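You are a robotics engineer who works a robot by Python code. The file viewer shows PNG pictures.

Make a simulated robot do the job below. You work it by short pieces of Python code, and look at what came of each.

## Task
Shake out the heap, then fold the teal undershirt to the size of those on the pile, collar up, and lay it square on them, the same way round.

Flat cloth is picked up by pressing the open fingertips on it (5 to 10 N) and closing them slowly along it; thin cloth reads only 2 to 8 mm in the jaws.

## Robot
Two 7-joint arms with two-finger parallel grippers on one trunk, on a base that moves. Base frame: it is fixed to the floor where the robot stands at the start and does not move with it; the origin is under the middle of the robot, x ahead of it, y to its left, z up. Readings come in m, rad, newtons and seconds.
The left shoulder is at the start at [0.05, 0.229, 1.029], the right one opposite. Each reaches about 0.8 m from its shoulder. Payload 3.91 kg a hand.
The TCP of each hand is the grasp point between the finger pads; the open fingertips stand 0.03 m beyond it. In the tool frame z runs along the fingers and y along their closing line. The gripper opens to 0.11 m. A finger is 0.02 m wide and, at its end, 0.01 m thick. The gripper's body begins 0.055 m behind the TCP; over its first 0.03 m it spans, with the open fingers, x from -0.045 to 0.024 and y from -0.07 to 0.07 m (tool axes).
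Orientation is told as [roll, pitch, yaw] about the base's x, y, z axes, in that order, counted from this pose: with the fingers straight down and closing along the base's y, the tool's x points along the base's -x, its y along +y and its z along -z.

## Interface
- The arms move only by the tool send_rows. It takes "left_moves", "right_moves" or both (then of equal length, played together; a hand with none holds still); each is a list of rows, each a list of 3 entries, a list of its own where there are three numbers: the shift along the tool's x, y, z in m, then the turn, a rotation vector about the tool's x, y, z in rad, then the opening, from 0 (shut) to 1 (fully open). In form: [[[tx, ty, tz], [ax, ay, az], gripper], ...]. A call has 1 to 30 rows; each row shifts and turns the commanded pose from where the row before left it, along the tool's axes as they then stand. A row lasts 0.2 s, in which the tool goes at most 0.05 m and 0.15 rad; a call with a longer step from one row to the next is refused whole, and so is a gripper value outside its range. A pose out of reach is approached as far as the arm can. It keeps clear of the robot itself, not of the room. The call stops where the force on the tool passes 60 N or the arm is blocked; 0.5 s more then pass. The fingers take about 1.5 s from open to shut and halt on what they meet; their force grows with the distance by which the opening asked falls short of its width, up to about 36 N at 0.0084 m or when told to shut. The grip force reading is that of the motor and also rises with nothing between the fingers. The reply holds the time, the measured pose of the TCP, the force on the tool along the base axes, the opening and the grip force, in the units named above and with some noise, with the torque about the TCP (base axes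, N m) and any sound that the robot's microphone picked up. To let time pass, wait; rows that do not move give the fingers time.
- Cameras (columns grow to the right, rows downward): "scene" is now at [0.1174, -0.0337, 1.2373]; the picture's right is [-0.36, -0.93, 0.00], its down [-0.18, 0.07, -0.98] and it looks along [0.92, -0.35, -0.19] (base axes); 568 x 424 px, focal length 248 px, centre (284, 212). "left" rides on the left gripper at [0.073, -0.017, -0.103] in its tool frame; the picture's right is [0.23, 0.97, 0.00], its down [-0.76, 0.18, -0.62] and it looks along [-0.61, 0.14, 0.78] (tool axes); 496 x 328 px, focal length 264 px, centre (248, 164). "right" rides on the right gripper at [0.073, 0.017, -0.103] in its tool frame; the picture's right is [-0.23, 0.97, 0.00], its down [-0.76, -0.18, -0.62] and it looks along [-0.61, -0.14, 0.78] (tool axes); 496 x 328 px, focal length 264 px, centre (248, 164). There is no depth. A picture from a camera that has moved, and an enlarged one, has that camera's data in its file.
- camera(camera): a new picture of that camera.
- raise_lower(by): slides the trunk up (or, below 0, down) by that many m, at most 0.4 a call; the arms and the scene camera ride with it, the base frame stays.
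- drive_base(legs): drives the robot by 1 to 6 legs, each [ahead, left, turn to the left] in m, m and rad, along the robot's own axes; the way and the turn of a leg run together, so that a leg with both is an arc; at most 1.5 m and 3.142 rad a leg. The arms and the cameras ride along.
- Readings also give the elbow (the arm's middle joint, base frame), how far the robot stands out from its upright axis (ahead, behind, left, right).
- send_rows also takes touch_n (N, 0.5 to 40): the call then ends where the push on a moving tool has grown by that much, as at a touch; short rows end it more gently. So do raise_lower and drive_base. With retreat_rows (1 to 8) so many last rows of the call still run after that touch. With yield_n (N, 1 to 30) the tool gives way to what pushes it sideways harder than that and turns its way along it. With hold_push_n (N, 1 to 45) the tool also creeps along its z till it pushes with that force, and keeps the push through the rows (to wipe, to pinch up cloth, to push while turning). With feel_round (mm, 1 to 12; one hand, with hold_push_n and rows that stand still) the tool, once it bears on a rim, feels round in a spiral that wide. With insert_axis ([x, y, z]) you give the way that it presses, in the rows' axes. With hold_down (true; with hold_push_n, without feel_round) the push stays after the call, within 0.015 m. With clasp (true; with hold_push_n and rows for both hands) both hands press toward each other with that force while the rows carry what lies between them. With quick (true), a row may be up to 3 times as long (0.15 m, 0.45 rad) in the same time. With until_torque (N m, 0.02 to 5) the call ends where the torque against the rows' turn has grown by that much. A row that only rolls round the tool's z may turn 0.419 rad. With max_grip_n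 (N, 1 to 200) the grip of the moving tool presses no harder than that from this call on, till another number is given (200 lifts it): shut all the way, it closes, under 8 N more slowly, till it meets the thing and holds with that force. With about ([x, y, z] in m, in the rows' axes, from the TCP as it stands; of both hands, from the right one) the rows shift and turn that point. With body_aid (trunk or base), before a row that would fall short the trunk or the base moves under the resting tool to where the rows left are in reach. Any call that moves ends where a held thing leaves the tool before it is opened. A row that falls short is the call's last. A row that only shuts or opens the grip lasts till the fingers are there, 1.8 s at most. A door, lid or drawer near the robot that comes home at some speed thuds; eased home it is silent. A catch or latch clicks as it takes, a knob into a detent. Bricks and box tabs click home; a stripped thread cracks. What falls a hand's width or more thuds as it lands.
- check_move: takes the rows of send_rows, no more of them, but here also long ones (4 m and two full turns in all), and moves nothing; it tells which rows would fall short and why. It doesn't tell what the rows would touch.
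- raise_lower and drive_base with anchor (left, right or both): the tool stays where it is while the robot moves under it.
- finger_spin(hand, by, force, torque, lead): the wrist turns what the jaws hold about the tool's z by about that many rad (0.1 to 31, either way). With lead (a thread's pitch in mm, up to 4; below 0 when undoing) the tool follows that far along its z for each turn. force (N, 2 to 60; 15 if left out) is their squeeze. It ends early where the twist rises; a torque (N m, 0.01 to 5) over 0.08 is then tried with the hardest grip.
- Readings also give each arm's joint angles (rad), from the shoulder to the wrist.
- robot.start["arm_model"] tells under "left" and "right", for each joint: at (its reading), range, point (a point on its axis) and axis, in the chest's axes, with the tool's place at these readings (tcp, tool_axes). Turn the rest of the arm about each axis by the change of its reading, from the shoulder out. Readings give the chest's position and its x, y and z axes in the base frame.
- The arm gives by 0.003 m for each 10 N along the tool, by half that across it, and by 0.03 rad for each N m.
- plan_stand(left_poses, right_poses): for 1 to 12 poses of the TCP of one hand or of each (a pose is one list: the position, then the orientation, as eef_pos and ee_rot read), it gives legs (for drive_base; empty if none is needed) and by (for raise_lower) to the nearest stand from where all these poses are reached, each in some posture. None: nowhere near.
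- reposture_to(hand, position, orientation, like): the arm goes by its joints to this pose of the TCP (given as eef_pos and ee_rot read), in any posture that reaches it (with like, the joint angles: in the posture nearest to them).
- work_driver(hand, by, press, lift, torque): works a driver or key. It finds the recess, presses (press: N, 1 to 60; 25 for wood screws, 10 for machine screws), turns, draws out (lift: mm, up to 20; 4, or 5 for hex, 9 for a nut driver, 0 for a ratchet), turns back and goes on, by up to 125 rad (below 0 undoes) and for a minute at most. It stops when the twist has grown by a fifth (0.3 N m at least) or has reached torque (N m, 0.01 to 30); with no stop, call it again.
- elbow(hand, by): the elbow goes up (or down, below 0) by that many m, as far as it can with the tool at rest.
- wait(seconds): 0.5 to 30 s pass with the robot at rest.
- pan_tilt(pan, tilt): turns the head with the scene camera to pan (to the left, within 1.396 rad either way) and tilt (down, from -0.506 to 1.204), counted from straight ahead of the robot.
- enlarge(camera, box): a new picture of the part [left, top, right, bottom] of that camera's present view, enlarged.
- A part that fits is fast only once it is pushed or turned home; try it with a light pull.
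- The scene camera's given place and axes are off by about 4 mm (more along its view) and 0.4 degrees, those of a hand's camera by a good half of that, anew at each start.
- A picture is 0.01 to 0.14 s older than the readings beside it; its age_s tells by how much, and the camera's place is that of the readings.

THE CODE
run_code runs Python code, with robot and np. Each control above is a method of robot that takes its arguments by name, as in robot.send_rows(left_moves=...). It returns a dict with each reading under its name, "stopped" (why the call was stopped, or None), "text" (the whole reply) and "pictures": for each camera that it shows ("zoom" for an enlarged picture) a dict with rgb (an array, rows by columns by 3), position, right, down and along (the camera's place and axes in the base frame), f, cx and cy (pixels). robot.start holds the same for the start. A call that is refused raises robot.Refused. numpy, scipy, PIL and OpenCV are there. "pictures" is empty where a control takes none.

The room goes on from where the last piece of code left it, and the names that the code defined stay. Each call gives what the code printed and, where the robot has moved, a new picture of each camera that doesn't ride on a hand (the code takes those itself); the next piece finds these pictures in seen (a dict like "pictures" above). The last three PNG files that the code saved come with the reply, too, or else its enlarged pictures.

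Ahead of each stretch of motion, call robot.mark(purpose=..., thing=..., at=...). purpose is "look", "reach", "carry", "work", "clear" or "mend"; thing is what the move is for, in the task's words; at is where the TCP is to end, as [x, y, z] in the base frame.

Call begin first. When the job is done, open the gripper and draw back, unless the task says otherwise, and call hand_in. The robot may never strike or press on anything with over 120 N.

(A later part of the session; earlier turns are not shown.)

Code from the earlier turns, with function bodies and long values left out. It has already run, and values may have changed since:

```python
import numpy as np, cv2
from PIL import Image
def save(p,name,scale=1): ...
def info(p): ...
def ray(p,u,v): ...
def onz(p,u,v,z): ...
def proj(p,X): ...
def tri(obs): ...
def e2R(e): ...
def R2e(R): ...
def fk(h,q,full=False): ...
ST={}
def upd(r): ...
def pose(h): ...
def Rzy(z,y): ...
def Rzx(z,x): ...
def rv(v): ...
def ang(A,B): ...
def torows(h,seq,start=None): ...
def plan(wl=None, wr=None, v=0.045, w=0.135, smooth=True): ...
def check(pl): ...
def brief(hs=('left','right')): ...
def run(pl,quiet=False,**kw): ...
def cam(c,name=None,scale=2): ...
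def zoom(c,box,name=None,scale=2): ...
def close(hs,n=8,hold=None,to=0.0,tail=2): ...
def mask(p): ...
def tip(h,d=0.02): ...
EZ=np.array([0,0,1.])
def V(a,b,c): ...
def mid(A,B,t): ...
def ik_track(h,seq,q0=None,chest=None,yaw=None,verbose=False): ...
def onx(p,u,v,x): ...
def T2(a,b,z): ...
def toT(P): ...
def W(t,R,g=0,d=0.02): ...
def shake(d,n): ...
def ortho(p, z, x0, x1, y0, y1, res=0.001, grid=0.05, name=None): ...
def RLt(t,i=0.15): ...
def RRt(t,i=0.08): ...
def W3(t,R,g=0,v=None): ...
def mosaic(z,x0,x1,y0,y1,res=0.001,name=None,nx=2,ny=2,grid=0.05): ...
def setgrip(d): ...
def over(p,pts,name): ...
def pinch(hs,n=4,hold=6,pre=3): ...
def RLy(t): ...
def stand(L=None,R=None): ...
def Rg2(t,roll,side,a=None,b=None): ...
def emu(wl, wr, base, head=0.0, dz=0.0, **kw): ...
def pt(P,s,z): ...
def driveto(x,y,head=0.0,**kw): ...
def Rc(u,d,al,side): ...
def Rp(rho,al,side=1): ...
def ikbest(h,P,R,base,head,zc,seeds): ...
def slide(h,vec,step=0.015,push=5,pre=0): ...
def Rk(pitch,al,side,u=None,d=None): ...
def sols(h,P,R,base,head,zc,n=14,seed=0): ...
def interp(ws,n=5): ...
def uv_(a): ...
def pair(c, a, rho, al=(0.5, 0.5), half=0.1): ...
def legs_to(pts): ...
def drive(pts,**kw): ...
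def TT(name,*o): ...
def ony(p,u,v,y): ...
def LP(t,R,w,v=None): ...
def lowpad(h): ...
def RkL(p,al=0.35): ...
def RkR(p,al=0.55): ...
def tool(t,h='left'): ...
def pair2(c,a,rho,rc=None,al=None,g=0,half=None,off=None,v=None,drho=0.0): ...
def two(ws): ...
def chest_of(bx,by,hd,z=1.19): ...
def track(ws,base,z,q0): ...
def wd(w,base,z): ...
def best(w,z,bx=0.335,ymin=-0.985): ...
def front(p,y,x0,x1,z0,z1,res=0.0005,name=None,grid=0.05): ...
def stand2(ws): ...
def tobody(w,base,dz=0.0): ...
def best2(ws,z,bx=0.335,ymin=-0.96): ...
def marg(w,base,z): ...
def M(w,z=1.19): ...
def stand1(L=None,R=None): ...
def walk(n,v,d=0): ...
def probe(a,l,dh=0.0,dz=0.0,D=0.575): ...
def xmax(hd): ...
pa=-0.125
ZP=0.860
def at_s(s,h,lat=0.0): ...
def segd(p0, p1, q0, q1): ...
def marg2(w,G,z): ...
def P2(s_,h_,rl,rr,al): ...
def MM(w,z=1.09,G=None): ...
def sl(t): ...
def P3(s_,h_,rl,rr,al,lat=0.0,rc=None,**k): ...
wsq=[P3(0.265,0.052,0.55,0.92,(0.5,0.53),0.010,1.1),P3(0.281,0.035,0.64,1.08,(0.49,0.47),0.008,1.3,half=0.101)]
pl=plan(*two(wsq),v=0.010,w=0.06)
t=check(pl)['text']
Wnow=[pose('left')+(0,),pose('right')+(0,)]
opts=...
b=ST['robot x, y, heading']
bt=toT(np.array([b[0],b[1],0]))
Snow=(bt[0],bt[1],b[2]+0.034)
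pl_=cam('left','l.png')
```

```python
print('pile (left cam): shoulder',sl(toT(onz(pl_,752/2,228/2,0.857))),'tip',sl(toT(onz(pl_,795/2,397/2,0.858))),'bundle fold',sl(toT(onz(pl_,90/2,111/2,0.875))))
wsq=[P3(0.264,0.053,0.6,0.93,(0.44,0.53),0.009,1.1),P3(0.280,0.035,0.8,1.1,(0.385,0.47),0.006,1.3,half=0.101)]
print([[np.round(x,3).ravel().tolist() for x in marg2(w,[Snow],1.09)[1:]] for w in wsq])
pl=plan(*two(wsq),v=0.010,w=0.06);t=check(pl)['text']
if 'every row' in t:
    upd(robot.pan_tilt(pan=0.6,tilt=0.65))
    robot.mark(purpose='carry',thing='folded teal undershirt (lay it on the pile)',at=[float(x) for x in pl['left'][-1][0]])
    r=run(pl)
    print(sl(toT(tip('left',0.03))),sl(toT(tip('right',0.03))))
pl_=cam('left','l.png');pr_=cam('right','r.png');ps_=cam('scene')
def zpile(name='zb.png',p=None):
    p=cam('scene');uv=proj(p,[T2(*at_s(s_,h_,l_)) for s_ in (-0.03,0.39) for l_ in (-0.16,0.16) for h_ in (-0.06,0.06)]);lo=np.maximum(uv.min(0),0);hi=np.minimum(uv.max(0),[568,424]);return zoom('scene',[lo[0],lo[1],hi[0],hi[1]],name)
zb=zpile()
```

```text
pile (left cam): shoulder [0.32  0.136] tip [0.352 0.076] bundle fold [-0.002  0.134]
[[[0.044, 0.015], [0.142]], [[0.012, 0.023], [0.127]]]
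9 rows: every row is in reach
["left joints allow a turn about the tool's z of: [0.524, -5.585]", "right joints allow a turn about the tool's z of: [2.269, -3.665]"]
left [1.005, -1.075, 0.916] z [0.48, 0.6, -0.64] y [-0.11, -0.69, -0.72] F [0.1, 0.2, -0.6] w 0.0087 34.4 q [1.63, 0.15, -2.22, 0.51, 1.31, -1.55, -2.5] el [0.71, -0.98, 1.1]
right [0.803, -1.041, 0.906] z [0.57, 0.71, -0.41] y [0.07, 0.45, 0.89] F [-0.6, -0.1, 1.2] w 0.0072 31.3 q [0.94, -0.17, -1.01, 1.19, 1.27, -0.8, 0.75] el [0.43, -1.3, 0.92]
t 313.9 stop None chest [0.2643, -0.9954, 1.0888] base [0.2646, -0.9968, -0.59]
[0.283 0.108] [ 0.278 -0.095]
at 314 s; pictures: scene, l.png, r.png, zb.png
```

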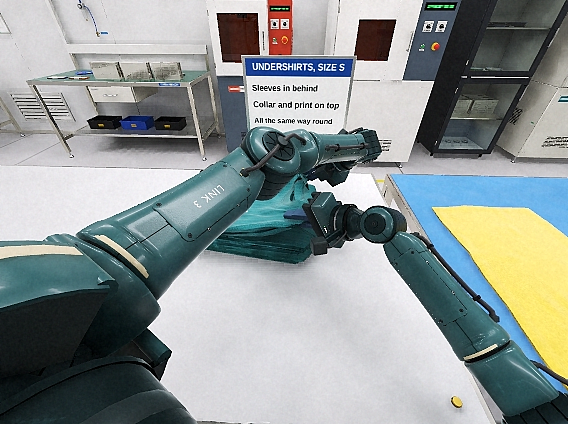

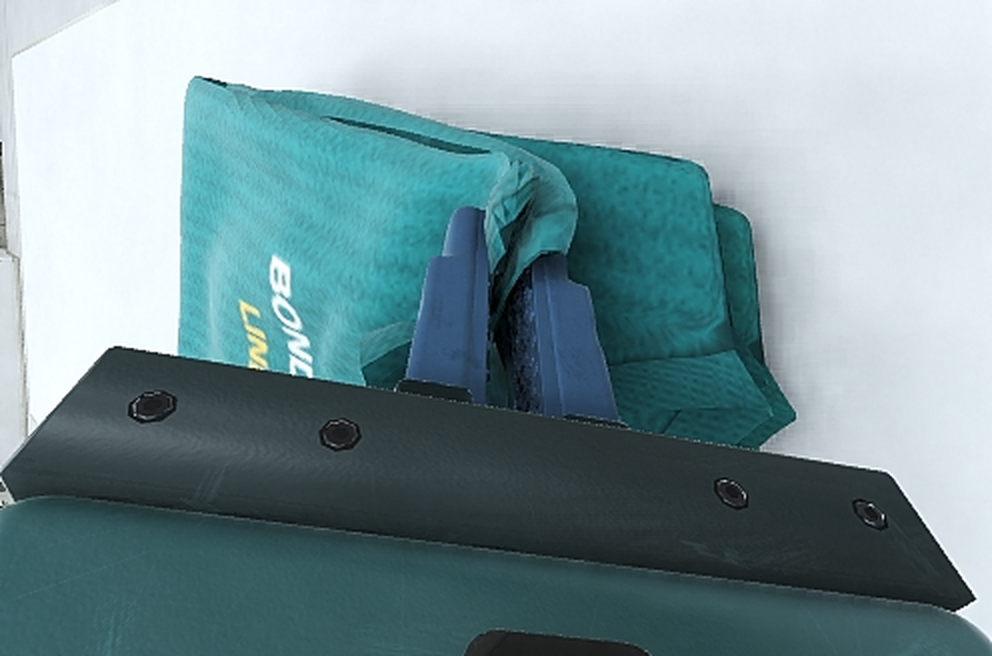

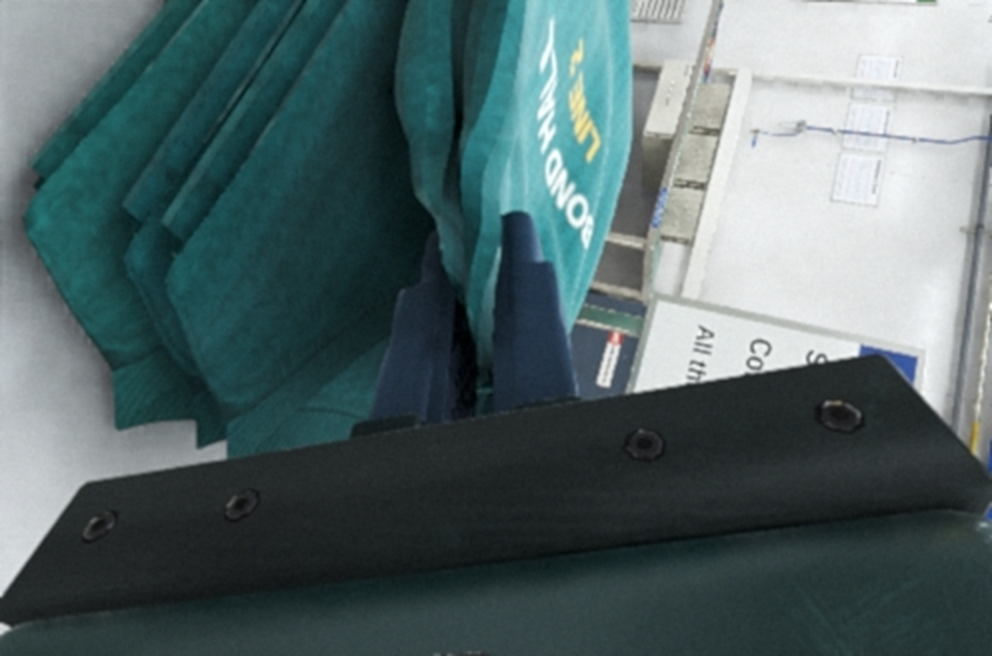

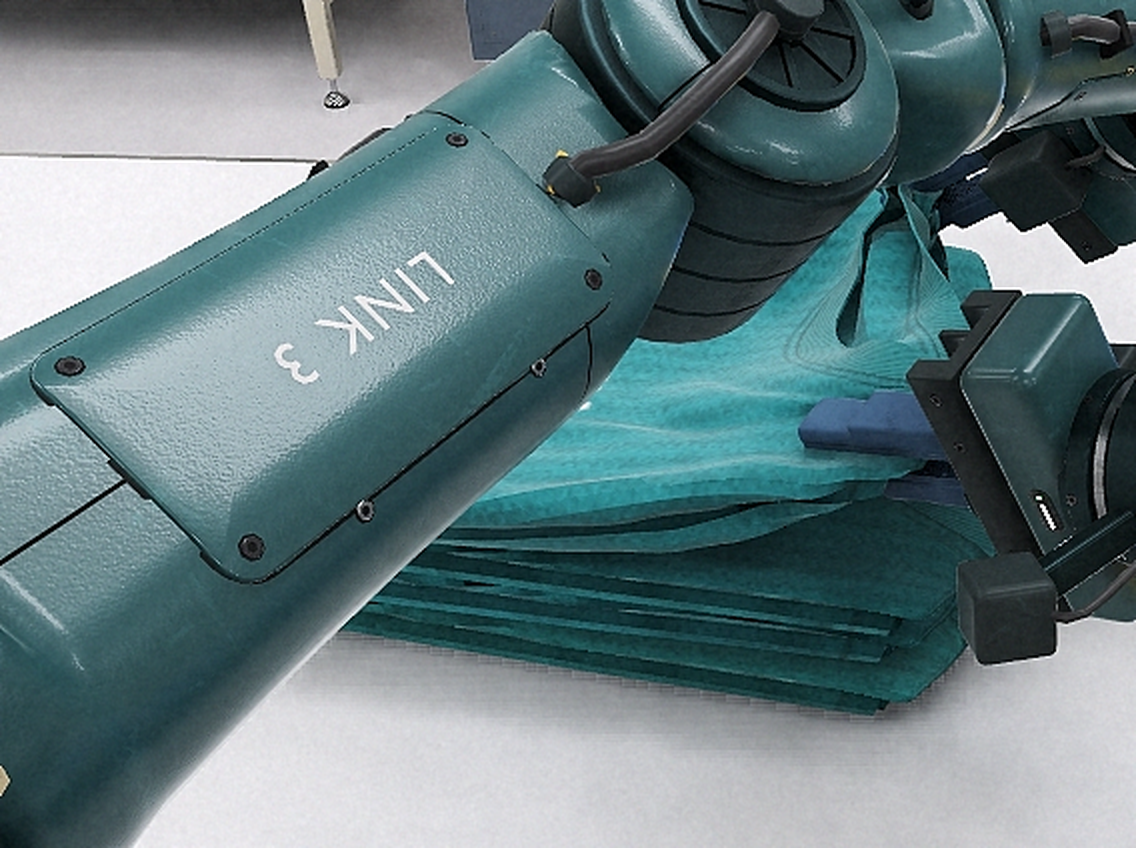

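```python
zl=zoom('left',[70,20,290,200],'zl.png');zr=zoom('right',[150,0,370,200],'zr.png')
B=TT('B',(pl_,274,254),(pr_,588,248));L=TT('L',(pl_,238,302),(pr_,598,158));print(sl(B),sl(L))
print('fold far',[sl(toT(onz(pl_,193/2,77/2,z))) for z in (0.872,0.88)],'fold mid',[sl(toT(onz(pl_,178/2,340/2,z))) for z in (0.878,0.885)],'far edge',sl(toT(onz(pl_,360/2,103/2,0.868))))
print('pile',sl(toT(onz(pl_,700/2,165/2,0.857))),sl(toT(onz(pl_,560/2,141/2,0.857))),'2nd/3rd shoulder',sl(toT(onz(pl_,745/2,213/2,0.838))),sl(toT(onz(pl_,745/2,213/2,0.82))))
print('near edge',[sl(toT(onz(zb,u/2,v/2,z))) for u,v,z in ((500,543,0.864),(640,553,0.864),(500,526,0.877),(700,503,0.885),(920,465,0.905))],'pile',sl(toT(onz(zb,700/2,590/2,0.857))),sl(toT(onz(zb,925/2,620/2,0.857))))
```

```text
B [ 1.036 -0.905  0.89 ] [[11.7, 0.9], [7.3, -1.7]]
L [ 1.006 -0.86   0.884] [[9.6, 0.2], [7.3, -1.7]]
[0.17  0.075] [0.128 0.04 ]
fold far [array([-0.002,  0.144]), array([0.019, 0.143])] fold mid [array([ 0.013, -0.024]), array([ 0.032, -0.016])] far edge [0.168 0.143]
pile [0.319 0.141] [0.269 0.141] 2nd/3rd shoulder [0.329 0.131] [0.324 0.132]
near edge [array([ 0.149, -0.134]), array([ 0.205, -0.13 ]), array([ 0.152, -0.138]), array([ 0.228, -0.121]), array([ 0.311, -0.108])] pile [ 0.231 -0.14 ] [ 0.319 -0.141]
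at 314 s; pictures: zl.png, zr.png
```

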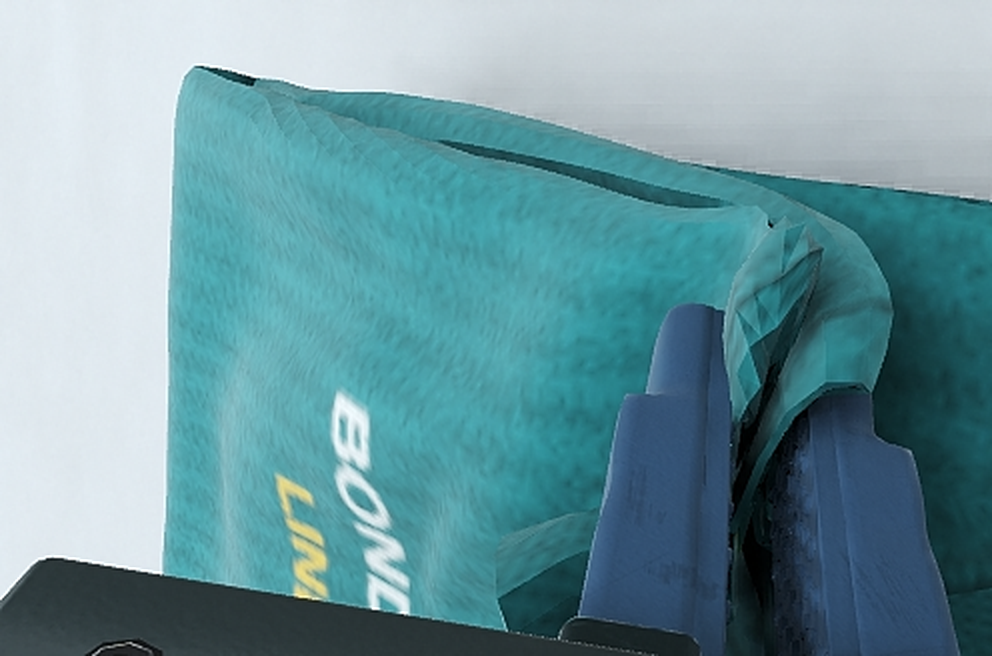

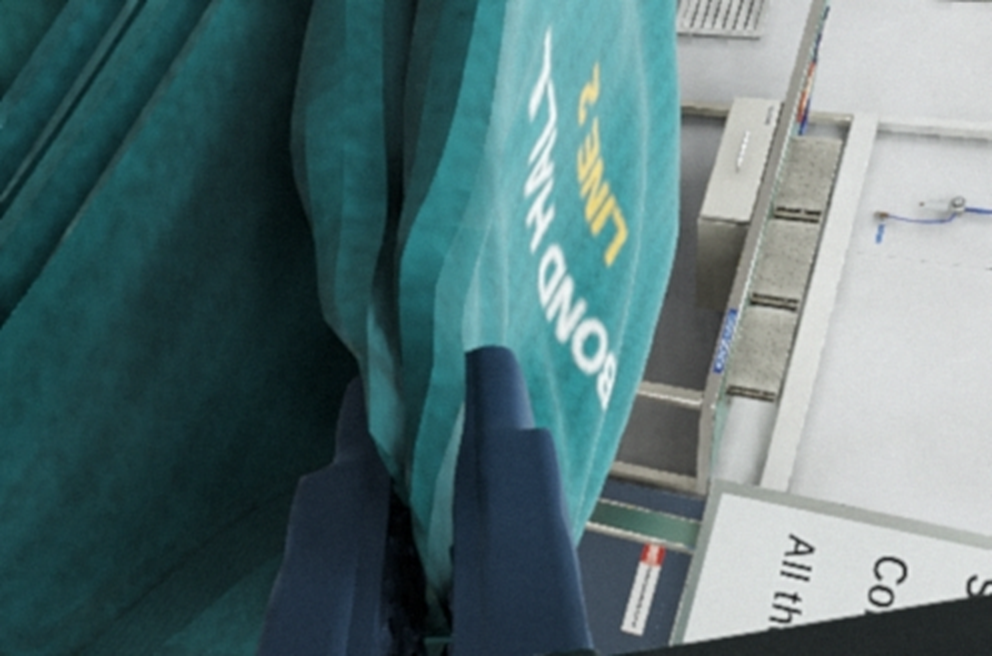

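```python
def RP(rho,al,side): u,d=uv_(pa);return Rc(u,-EZ*np.cos(rho)+d*np.sin(rho),al,side)
def LS(s_,h_,lat,rho,al,side,w,v=None): return LP(at_s(s_,h_,lat),RP(rho,al,side),w,v)
for h in('left','right'): t=lowpad(h);print(sl(t),round(t[2]-ZP,4))
Pr,Rr=pose('right');uP,dP=uv_(pa)
w0=P3(0.279,0.029,0.8,1.1,(0.385,0.47),0.001,1.3,half=0.102)
wl=[w0[0]+(0.004,),LS(0.285,0.027,0.104,0.8,0.385,1,0.024,0.004),LS(0.286,0.027,0.104,0.78,0.39,1,0.042,0.004),LS(0.312,0.034,0.102,0.7,0.44,1,0.042,0.008),LS(0.338,0.052,0.097,0.55,0.52,1,0.042,0.012),LS(0.345,0.12,0.085,0.3,0.55,1,0.042,0.03)]
wr=[w0[1]+(0.004,)]+[(None,None,0)]*5
pl=plan(wl,wr,w=0.07);t=check(pl)['text'];print(np.round([e[2] for e in pl['left']],2))
if 'every row' in t:
    robot.mark(purpose='clear',thing='folded teal undershirt (let go of the far shoulder)',at=[float(x) for x in pl['left'][-1][0]])
    r=run(pl)
pl_=cam('left','l.png');pr_=cam('right','r.png');zb=zpile()
```

```text
[0.286 0.108] 0.0332
[ 0.279 -0.095] 0.031
19 rows: every row is in reach
[0.   0.   0.   0.11 0.22 0.27 0.33 0.38 0.38 0.38 0.38 0.38 0.38 0.38
 0.38 0.38 0.38 0.38 0.38]
["left joints allow a turn about the tool's z of: [0.698, -5.236]", "right joints allow a turn about the tool's z of: [2.269, -3.84]"]
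left [0.973, -1.1, 1.012] z [0.55, 0.16, -0.82] y [-0.15, -0.94, -0.29] F [0.1, -0.2, -0.3] w 0.0423 0.0 q [1.92, 0.52, -1.96, 1.16, 1.32, -1.44, -2.17] el [0.73, -0.87, 1.18]
right [0.797, -1.039, 0.9] z [0.57, 0.71, -0.4] y [0.07, 0.44, 0.89] F [-0.3, -0.2, 1.3] w 0.0072 31.5 q [0.92, -0.16, -1.03, 1.22, 1.27, -0.78, 0.76] el [0.42, -1.3, 0.92]
t 318.3 stop None chest [0.2641, -0.9954, 1.0902] base [0.2646, -0.9968, -0.59]
at 319 s; pictures: scene, l.png, r.png, zb.png
```

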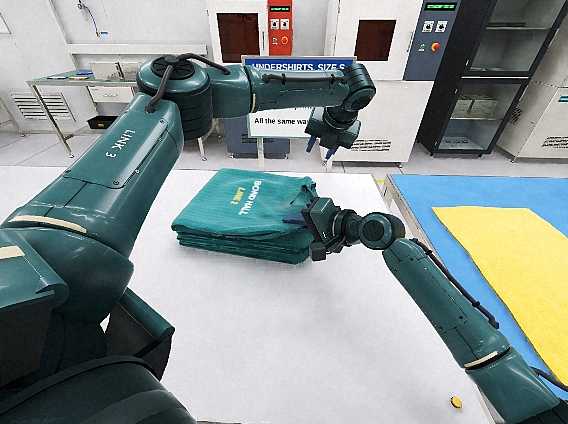

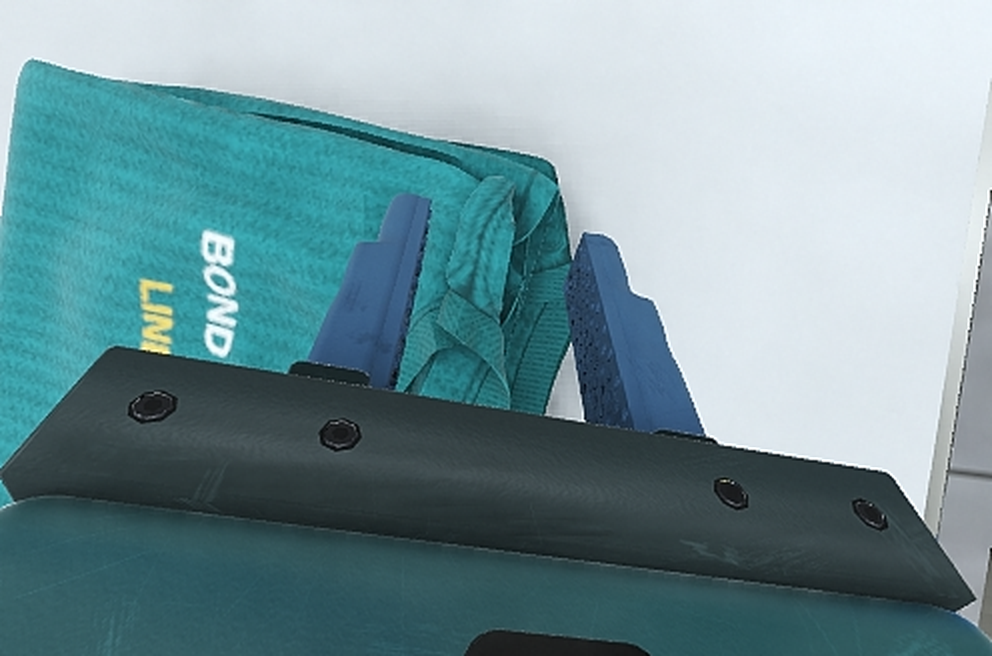

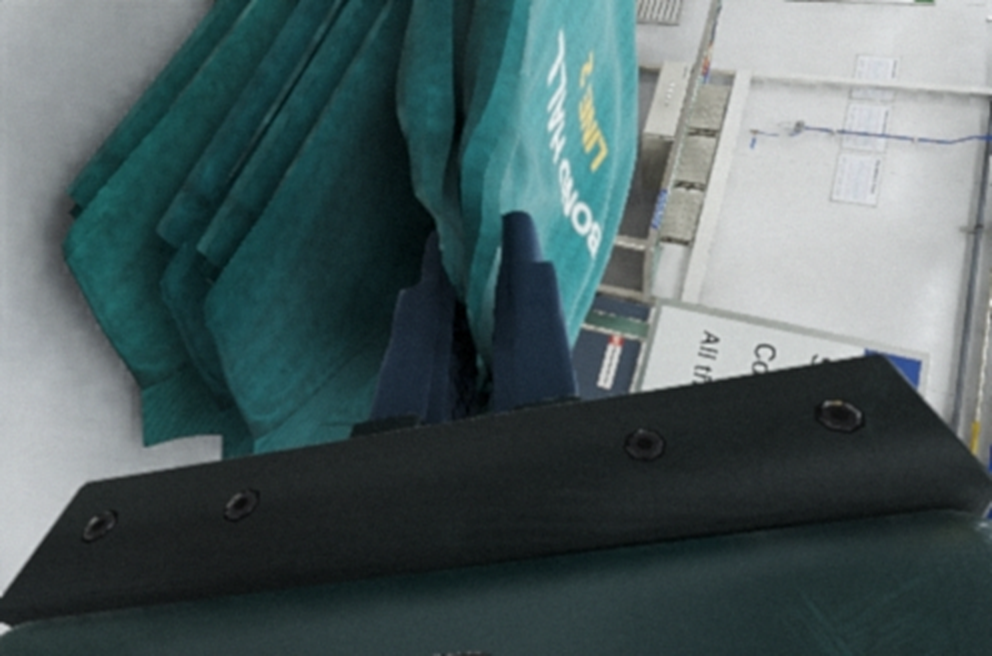

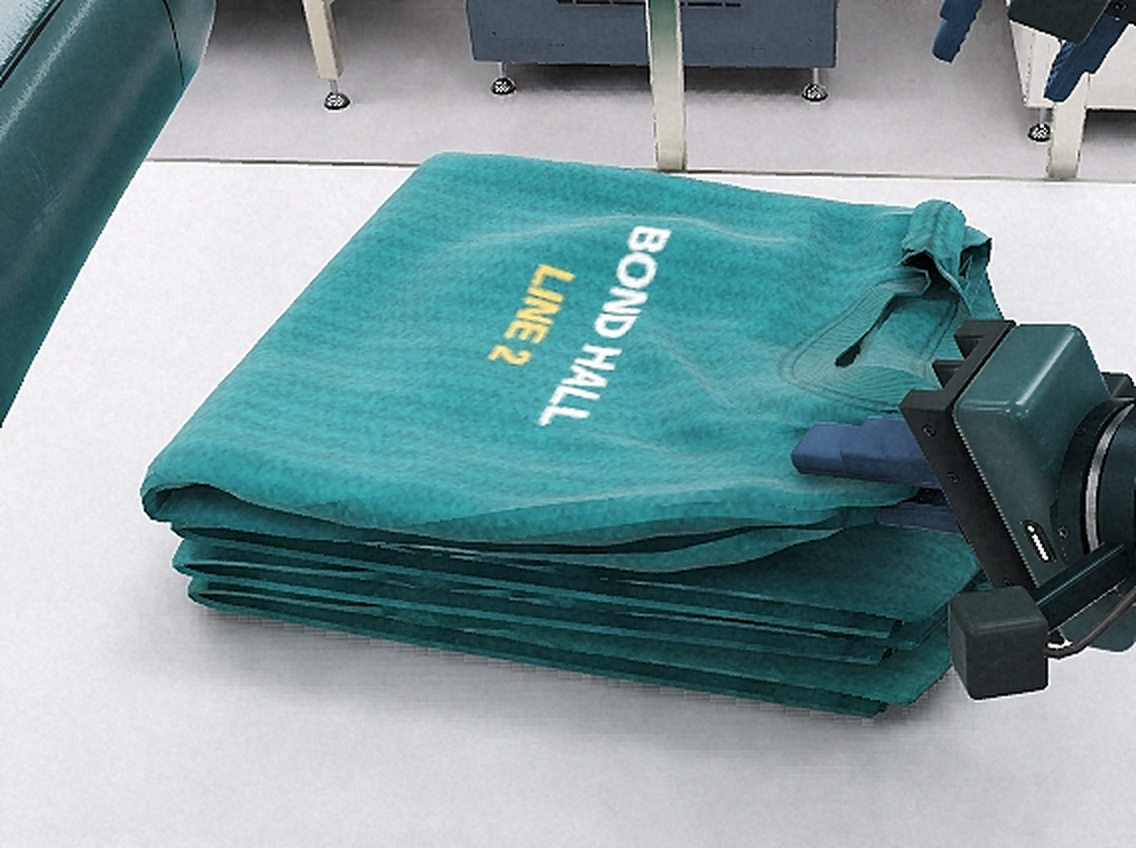

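```python
zl=zoom('left',[190,65,310,215],'zl.png');ps_=cam('scene');zs=zoom('scene',[282,168,330,204],'zs.png')
```

```text
at 321 s; pictures: zl.png, zs.png
```

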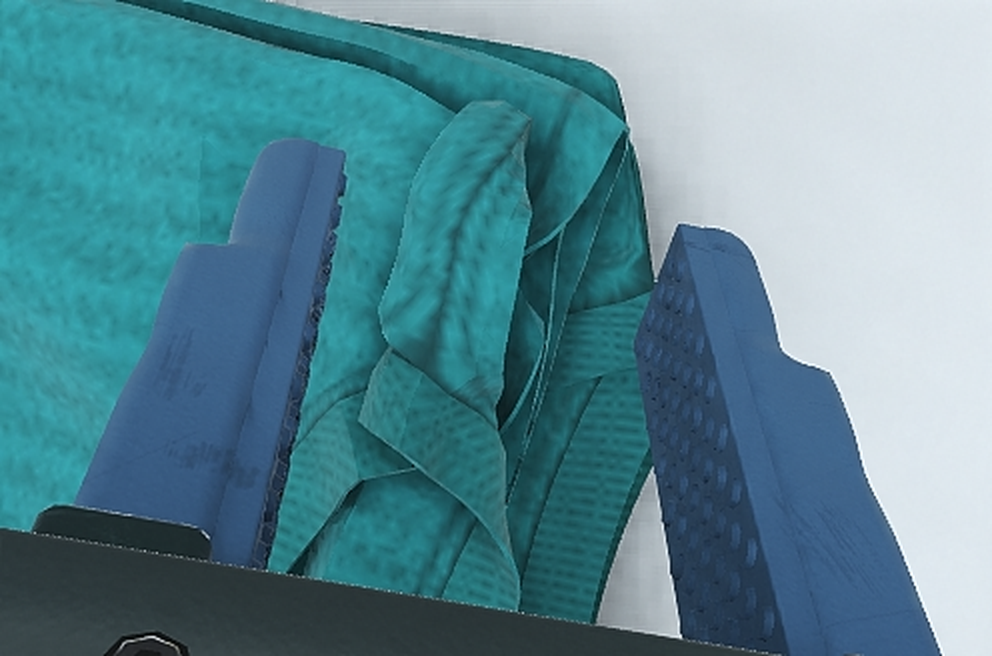

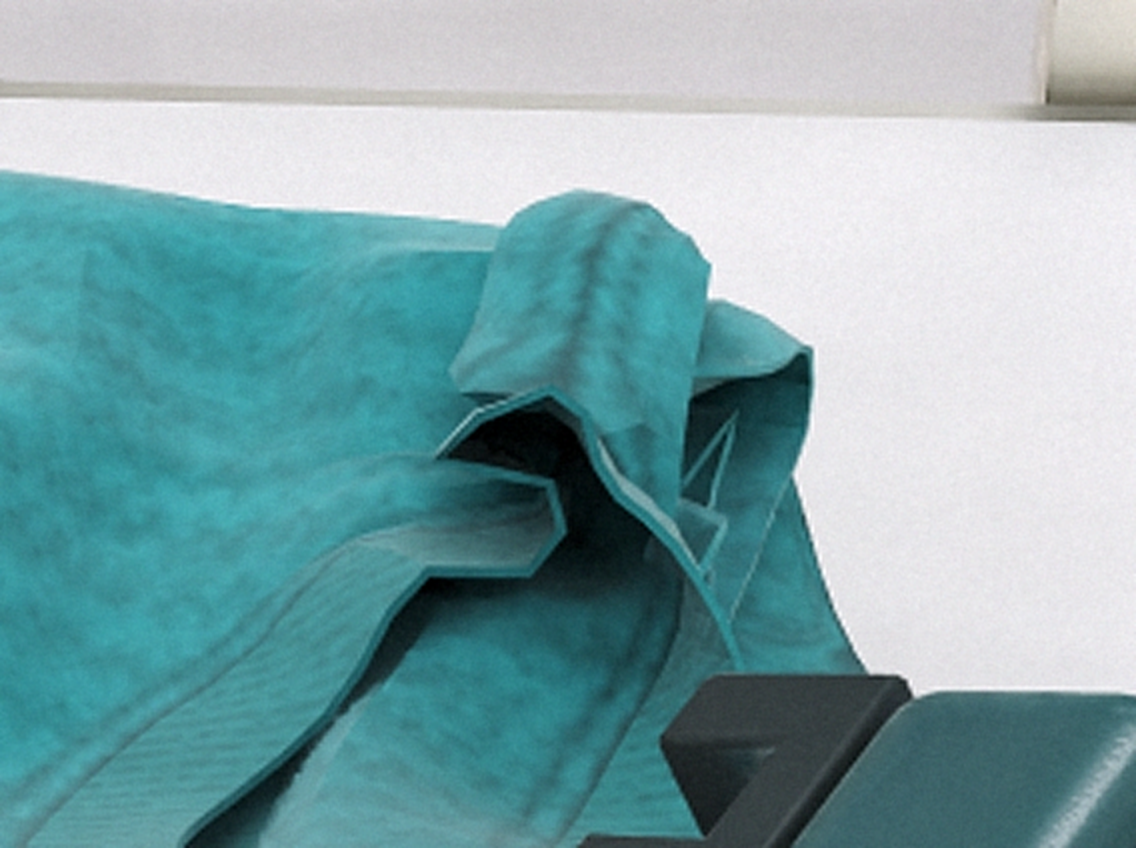

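```python
for nm,o in [('collar tip',[(zl,360,420),(zs,440,455)]),('flap edge',[(zl,382,325),(zs,450,373)]),('seam end',[(zl,425,375),(zs,565,390)]),('far end',[(zl,490,103),(zs,585,192)]),('far end2',[(zl,531,122),(zs,708,265)]),('hem corner',[(zl,628,130),(zs,810,347)]),('collar front',[(zl,357,482),(zs,428,575)]),('collar fold',[(zl,415,468),(zs,533,575)])]:
    X,res=tri([(p,u/2,v/2) for p,u,v in o]);t=toT(X);print(nm,sl(t),round(t[2]-ZP,3),[x.tolist() for x in res])
print('flat top near roll',[sl(toT(onz(zl,370/2,250/2,z))) for z in (0.875,0.885)])
B=TT('B',(pl_,203,232),(zb,629,228));print(sl(B))
print('fold',sl(toT(onz(pl_,30/2,63/2,0.876))),sl(toT(onz(zb,142/2,495/2,0.872))),'pile fold',sl(toT(onz(zb,173/2,562/2,0.831))),sl(toT(onz(zb,189/2,593/2,0.811))))
```

```text
collar tip [0.287 0.047] 0.038 [[-3.7, -0.9], [6.6, 2.2]]
flap edge [0.287 0.068] 0.036 [[-5.6, -1.5], [9.8, 3.4]]
seam end [0.3  0.06] 0.041 [[-3.3, -0.8], [5.8, 1.7]]
far end [0.299 0.118] 0.034 [[-8.3, -2.2], [13.8, 4.1]]
far end2 [0.312 0.116] 0.027 [[1.0, 0.3], [-1.6, -0.6]]
hem corner [0.328 0.12 ] 0.014 [[-5.6, -1.3], [10.0, 1.7]]
collar front [0.288 0.033] 0.031 [[-2.8, -0.7], [5.3, 1.7]]
collar fold [0.299 0.038] 0.029 [[-3.0, -0.8], [5.8, 1.6]]
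flat top near roll [array([0.278, 0.084]), array([0.281, 0.083])]
B [ 1.03  -0.887  0.891] [[-3.4, -1.0], [2.5, 2.1]]
[0.152 0.067]
fold [0.022 0.14 ] [-0.    -0.138] pile fold [-0.    -0.133] [ 0.    -0.132]
at 321 s; pictures: none, as the robot has not moved
```

```python
def TS(s_,h_,lat,rho,al,side,g=0,v=None): return W3(at_s(s_,h_,lat),RP(rho,al,side),g,v)
wl=[TS(0.285,0.085,0.075,0.05,0.38,1,0.05,0.025),TS(0.266,0.05,0.073,-0.08,0.3,1,0,0.012),TS(0.268,0.031,0.073,-0.1,0.3,1,0,0.008),TS(0.29,0.031,0.073,-0.1,0.3,1,0,0.007),TS(0.315,0.032,0.074,0.0,0.3,1,0,0.007),TS(0.345,0.025,0.075,0.15,0.33,1,0,0.008),TS(0.36,0.05,0.076,0.2,0.4,1,0,0.015),TS(0.345,0.12,0.08,0.25,0.5,1,0,0.03)]
pl=plan(wl,None,w=0.09);t=check(pl)['text']
if 'every row' in t:
    robot.mark(purpose='mend',thing='teal undershirt (unroll the curled far shoulder and collar tip)',at=[float(x) for x in wl[5][0]])
    r=run(pl)
pl_=cam('left','l.png');zb=zpile();zs=zoom('scene',[282,168,330,204],'zs.png')
```

```text
29 rows: every row is in reach
["left joints allow a turn about the tool's z of: [0.698, -5.236]"]
left [0.967, -1.118, 1.005] z [0.51, 0.14, -0.85] y [-0.15, -0.96, -0.25] F [0.3, -0.2, -0.2] w 0.0 28.1 q [1.9, 0.47, -1.95, 1.09, 1.38, -1.44, -2.18] el [0.73, -0.88, 1.18]
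t 327.1 stop None chest [0.264, -0.9956, 1.0896] base [0.2646, -0.9968, -0.59]
at 327 s; pictures: scene, l.png, zb.png, zs.png
```

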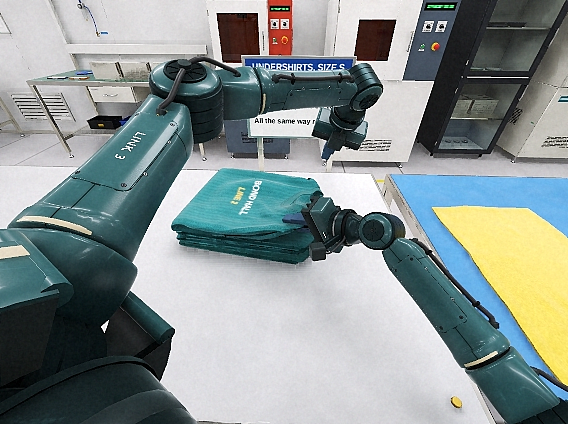

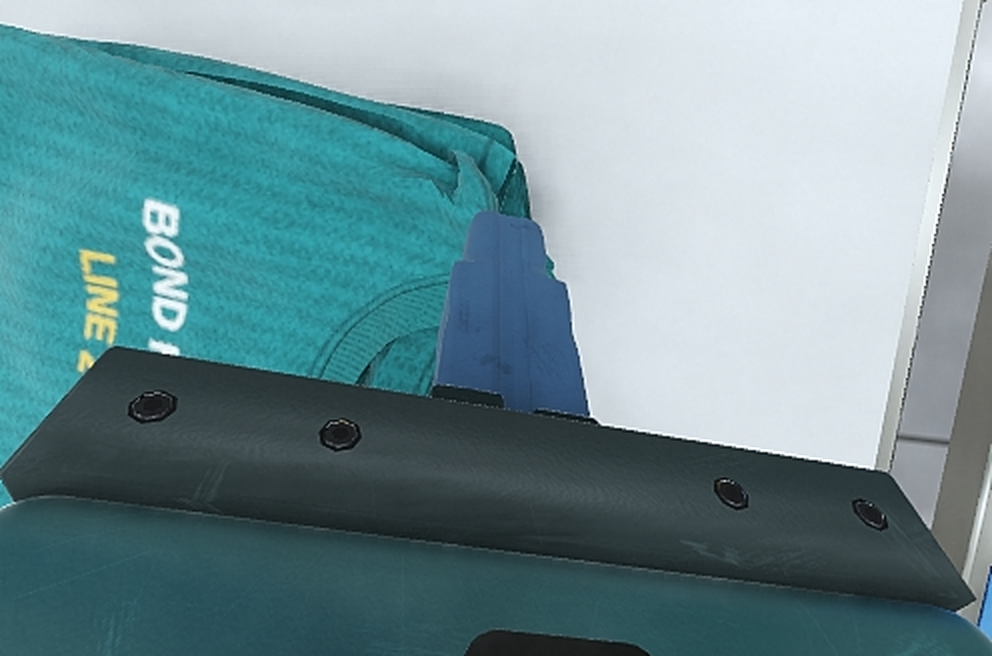

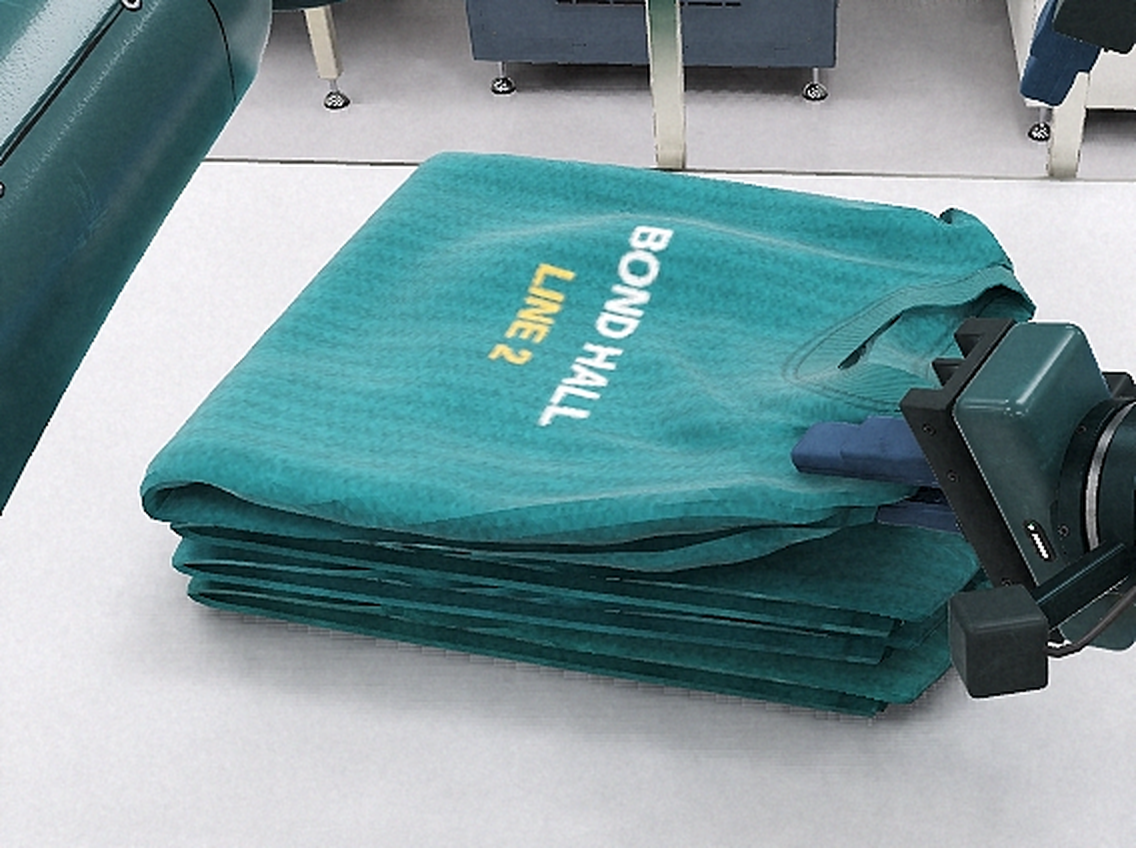

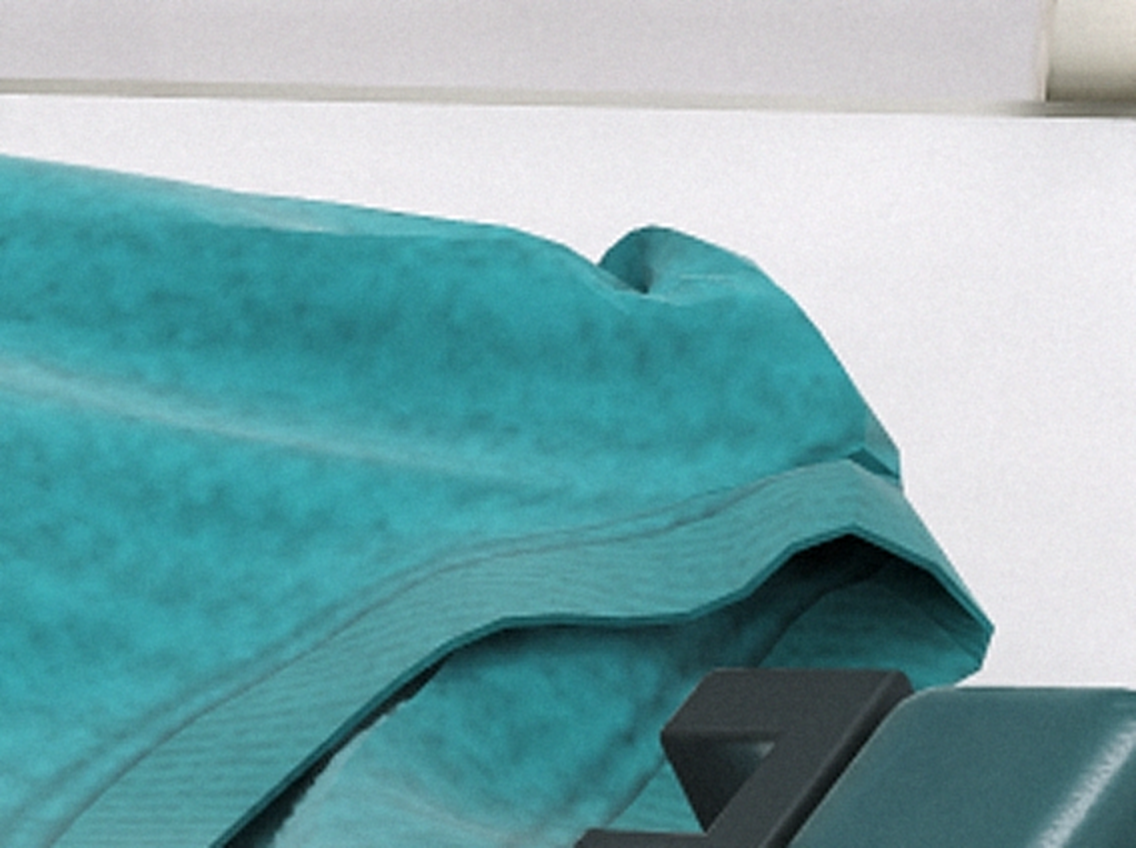

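```python
def orthoP(p,h,res=0.0006,name=None,s0=-0.04,s1=0.40,l0=-0.19,l1=0.19):
    ss=np.arange(s0,s1,res);ls=np.arange(l1,l0,-res);O=T2(*at_s(0,h));es=T2(*at_s(1,h))-O;el=T2(*at_s(0,h,1))-O
    X=O+ls[:,None,None]*el+ss[None,:,None]*es;uv=proj(p,X).astype(np.float32)
    im=np.ascontiguousarray(cv2.remap(p['rgb'],uv[...,0]-0.5,uv[...,1]-0.5,cv2.INTER_CUBIC));ov=im.copy()
    for s_ in np.arange(0,s1,0.05): c=int(round((s_-s0)/res));cv2.line(ov,(c,0),(c,im.shape[0]),(255,60,60),1);cv2.putText(ov,'%.2f'%s_,(c+2,im.shape[0]-4),0,0.4,(255,0,0),1)
    for l_ in np.arange(-0.15,l1,0.05): r_=int(round((l1-l_)/res));cv2.line(ov,(0,r_),(im.shape[1],r_),(255,60,60),1);cv2.putText(ov,'%.2f'%l_,(2,r_-2),0,0.4,(255,0,0),1)
    im=cv2.addWeighted(im,0.6,ov,0.4,0)
    if name: Image.fromarray(im).save(name)
    return im
Image.fromarray(np.hstack([orthoP(zb,0.02),orthoP(pl_,0.02)])).save('o.png')
pr_=cam('right','r.png');zs=zoom('scene',[255,195,335,255],'zs.png')
```

```text
at 327 s; pictures: o.png, r.png, zs.png
```

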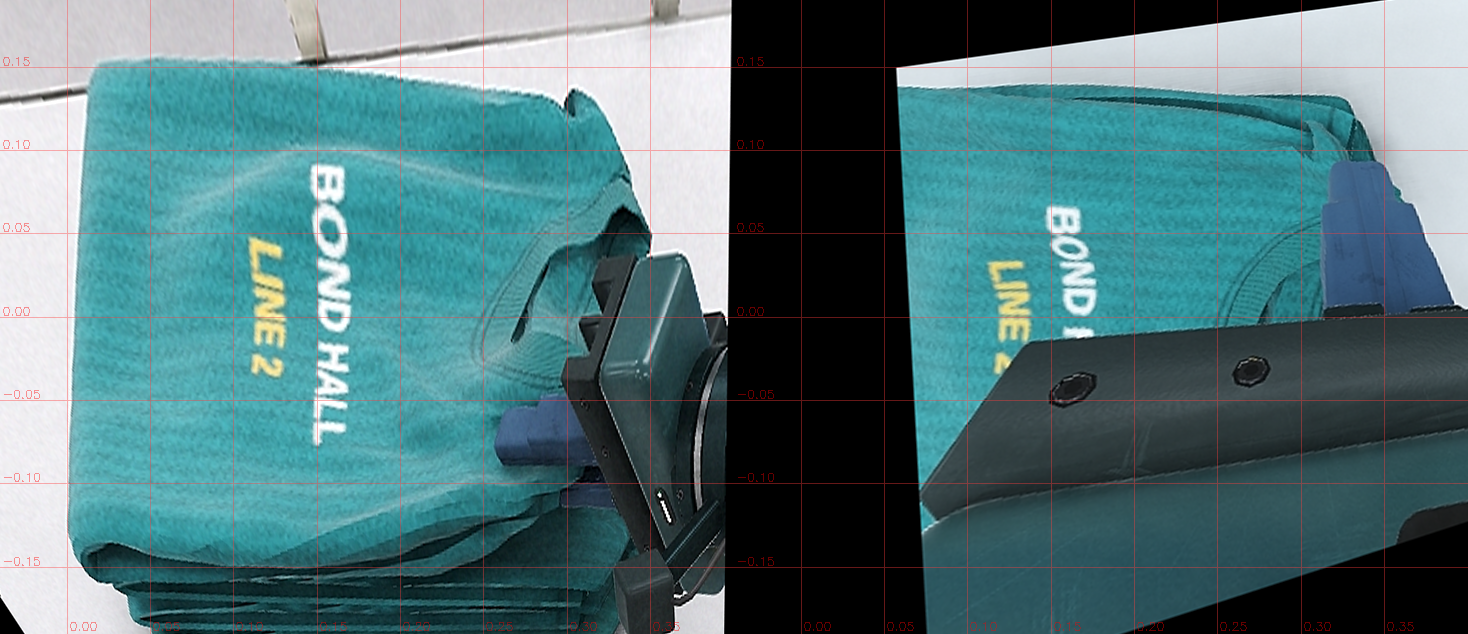

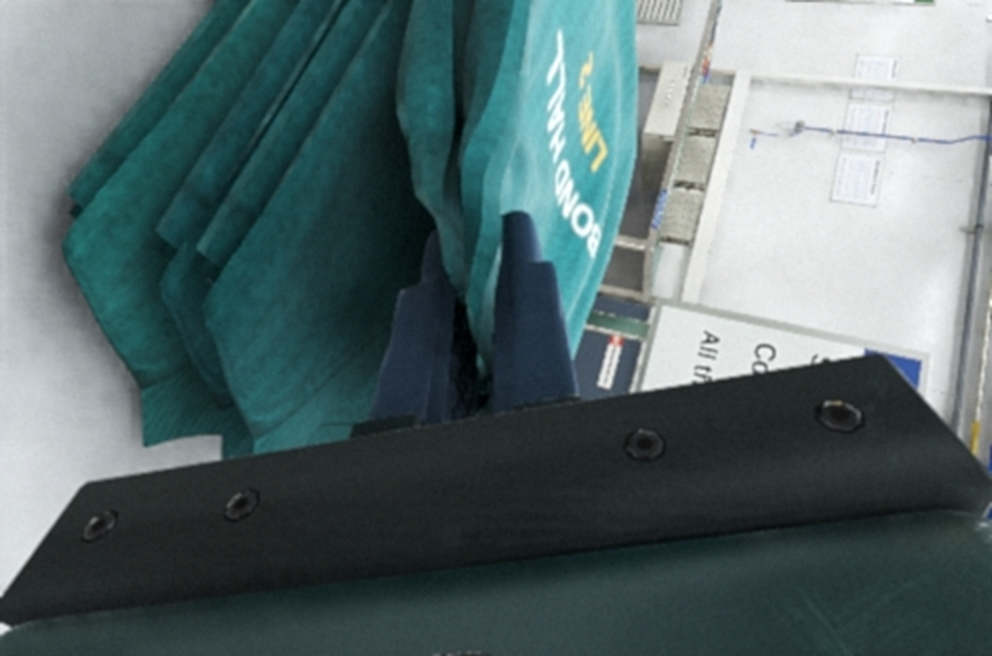

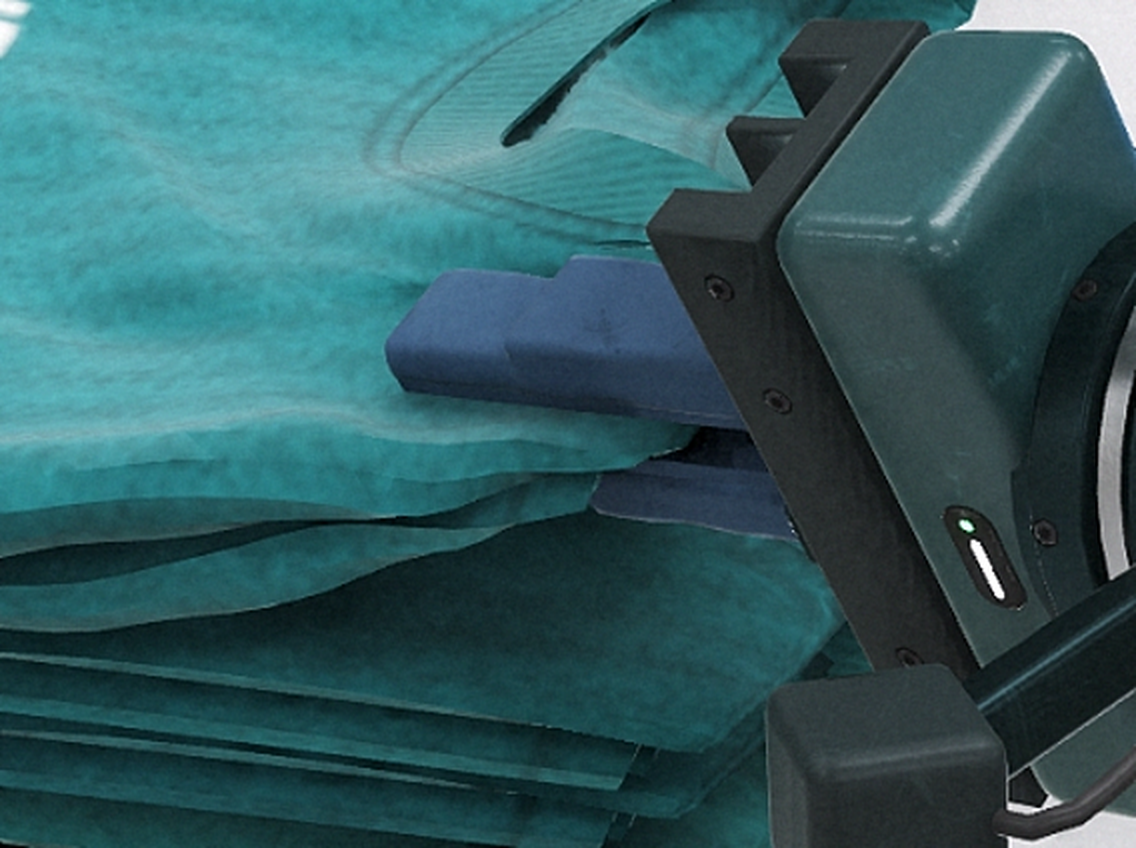

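```python
t=lowpad('right');print(sl(t),round(t[2]-ZP,4))
wr=[TS(0.281,0.026,-0.107,1.15,0.46,-1,0,0.004),LS(0.283,0.022,-0.107,1.15,0.46,-1,0.022,0.004),LS(0.284,0.021,-0.107,1.15,0.46,-1,0.042,0.004),LS(0.312,0.024,-0.119,1.15,0.46,-1,0.042,0.006),LS(0.347,0.032,-0.135,1.12,0.46,-1,0.042,0.008),LS(0.375,0.055,-0.15,1.0,0.46,-1,0.042,0.015),LS(0.37,0.12,-0.16,0.7,0.46,-1,0.042,0.03)]
pl=plan(None,wr,w=0.08);t=check(pl)['text'];print(np.round([e[2] for e in pl['right']],2))
if 'every row' in t:
    robot.mark(purpose='clear',thing='folded teal undershirt (let go of the near shoulder)',at=[float(x) for x in pl['right'][-1][0]])
    r=run(pl)
pr_=cam('right','r.png');zb=zpile();pl_=cam('left');Image.fromarray(np.hstack([orthoP(zb,0.02),orthoP(pr_,0.02)])).save('o.png')
```

```text
[ 0.277 -0.101] 0.0249
26 rows: every row is in reach
[0.   0.   0.   0.1  0.2  0.26 0.32 0.38 0.38 0.38 0.38 0.38 0.38 0.38
 0.38 0.38 0.38 0.38 0.38 0.38 0.38 0.38 0.38 0.38 0.38 0.38]
["right joints allow a turn about the tool's z of: [2.094, -4.189]"]
right [0.728, -1.1, 1.014] z [0.53, 0.49, -0.69] y [0.12, 0.76, 0.64] F [-0.4, -0.3, 0.8] w 0.0423 0.0 q [1.25, 0.03, -1.03, 1.61, 1.18, -1.27, 1.14] el [0.43, -1.37, 1.0]
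t 332.8 stop None chest [0.264, -0.9957, 1.0891] base [0.2646, -0.9968, -0.59]
at 333 s; pictures: scene, r.png, zb.png, o.png
```

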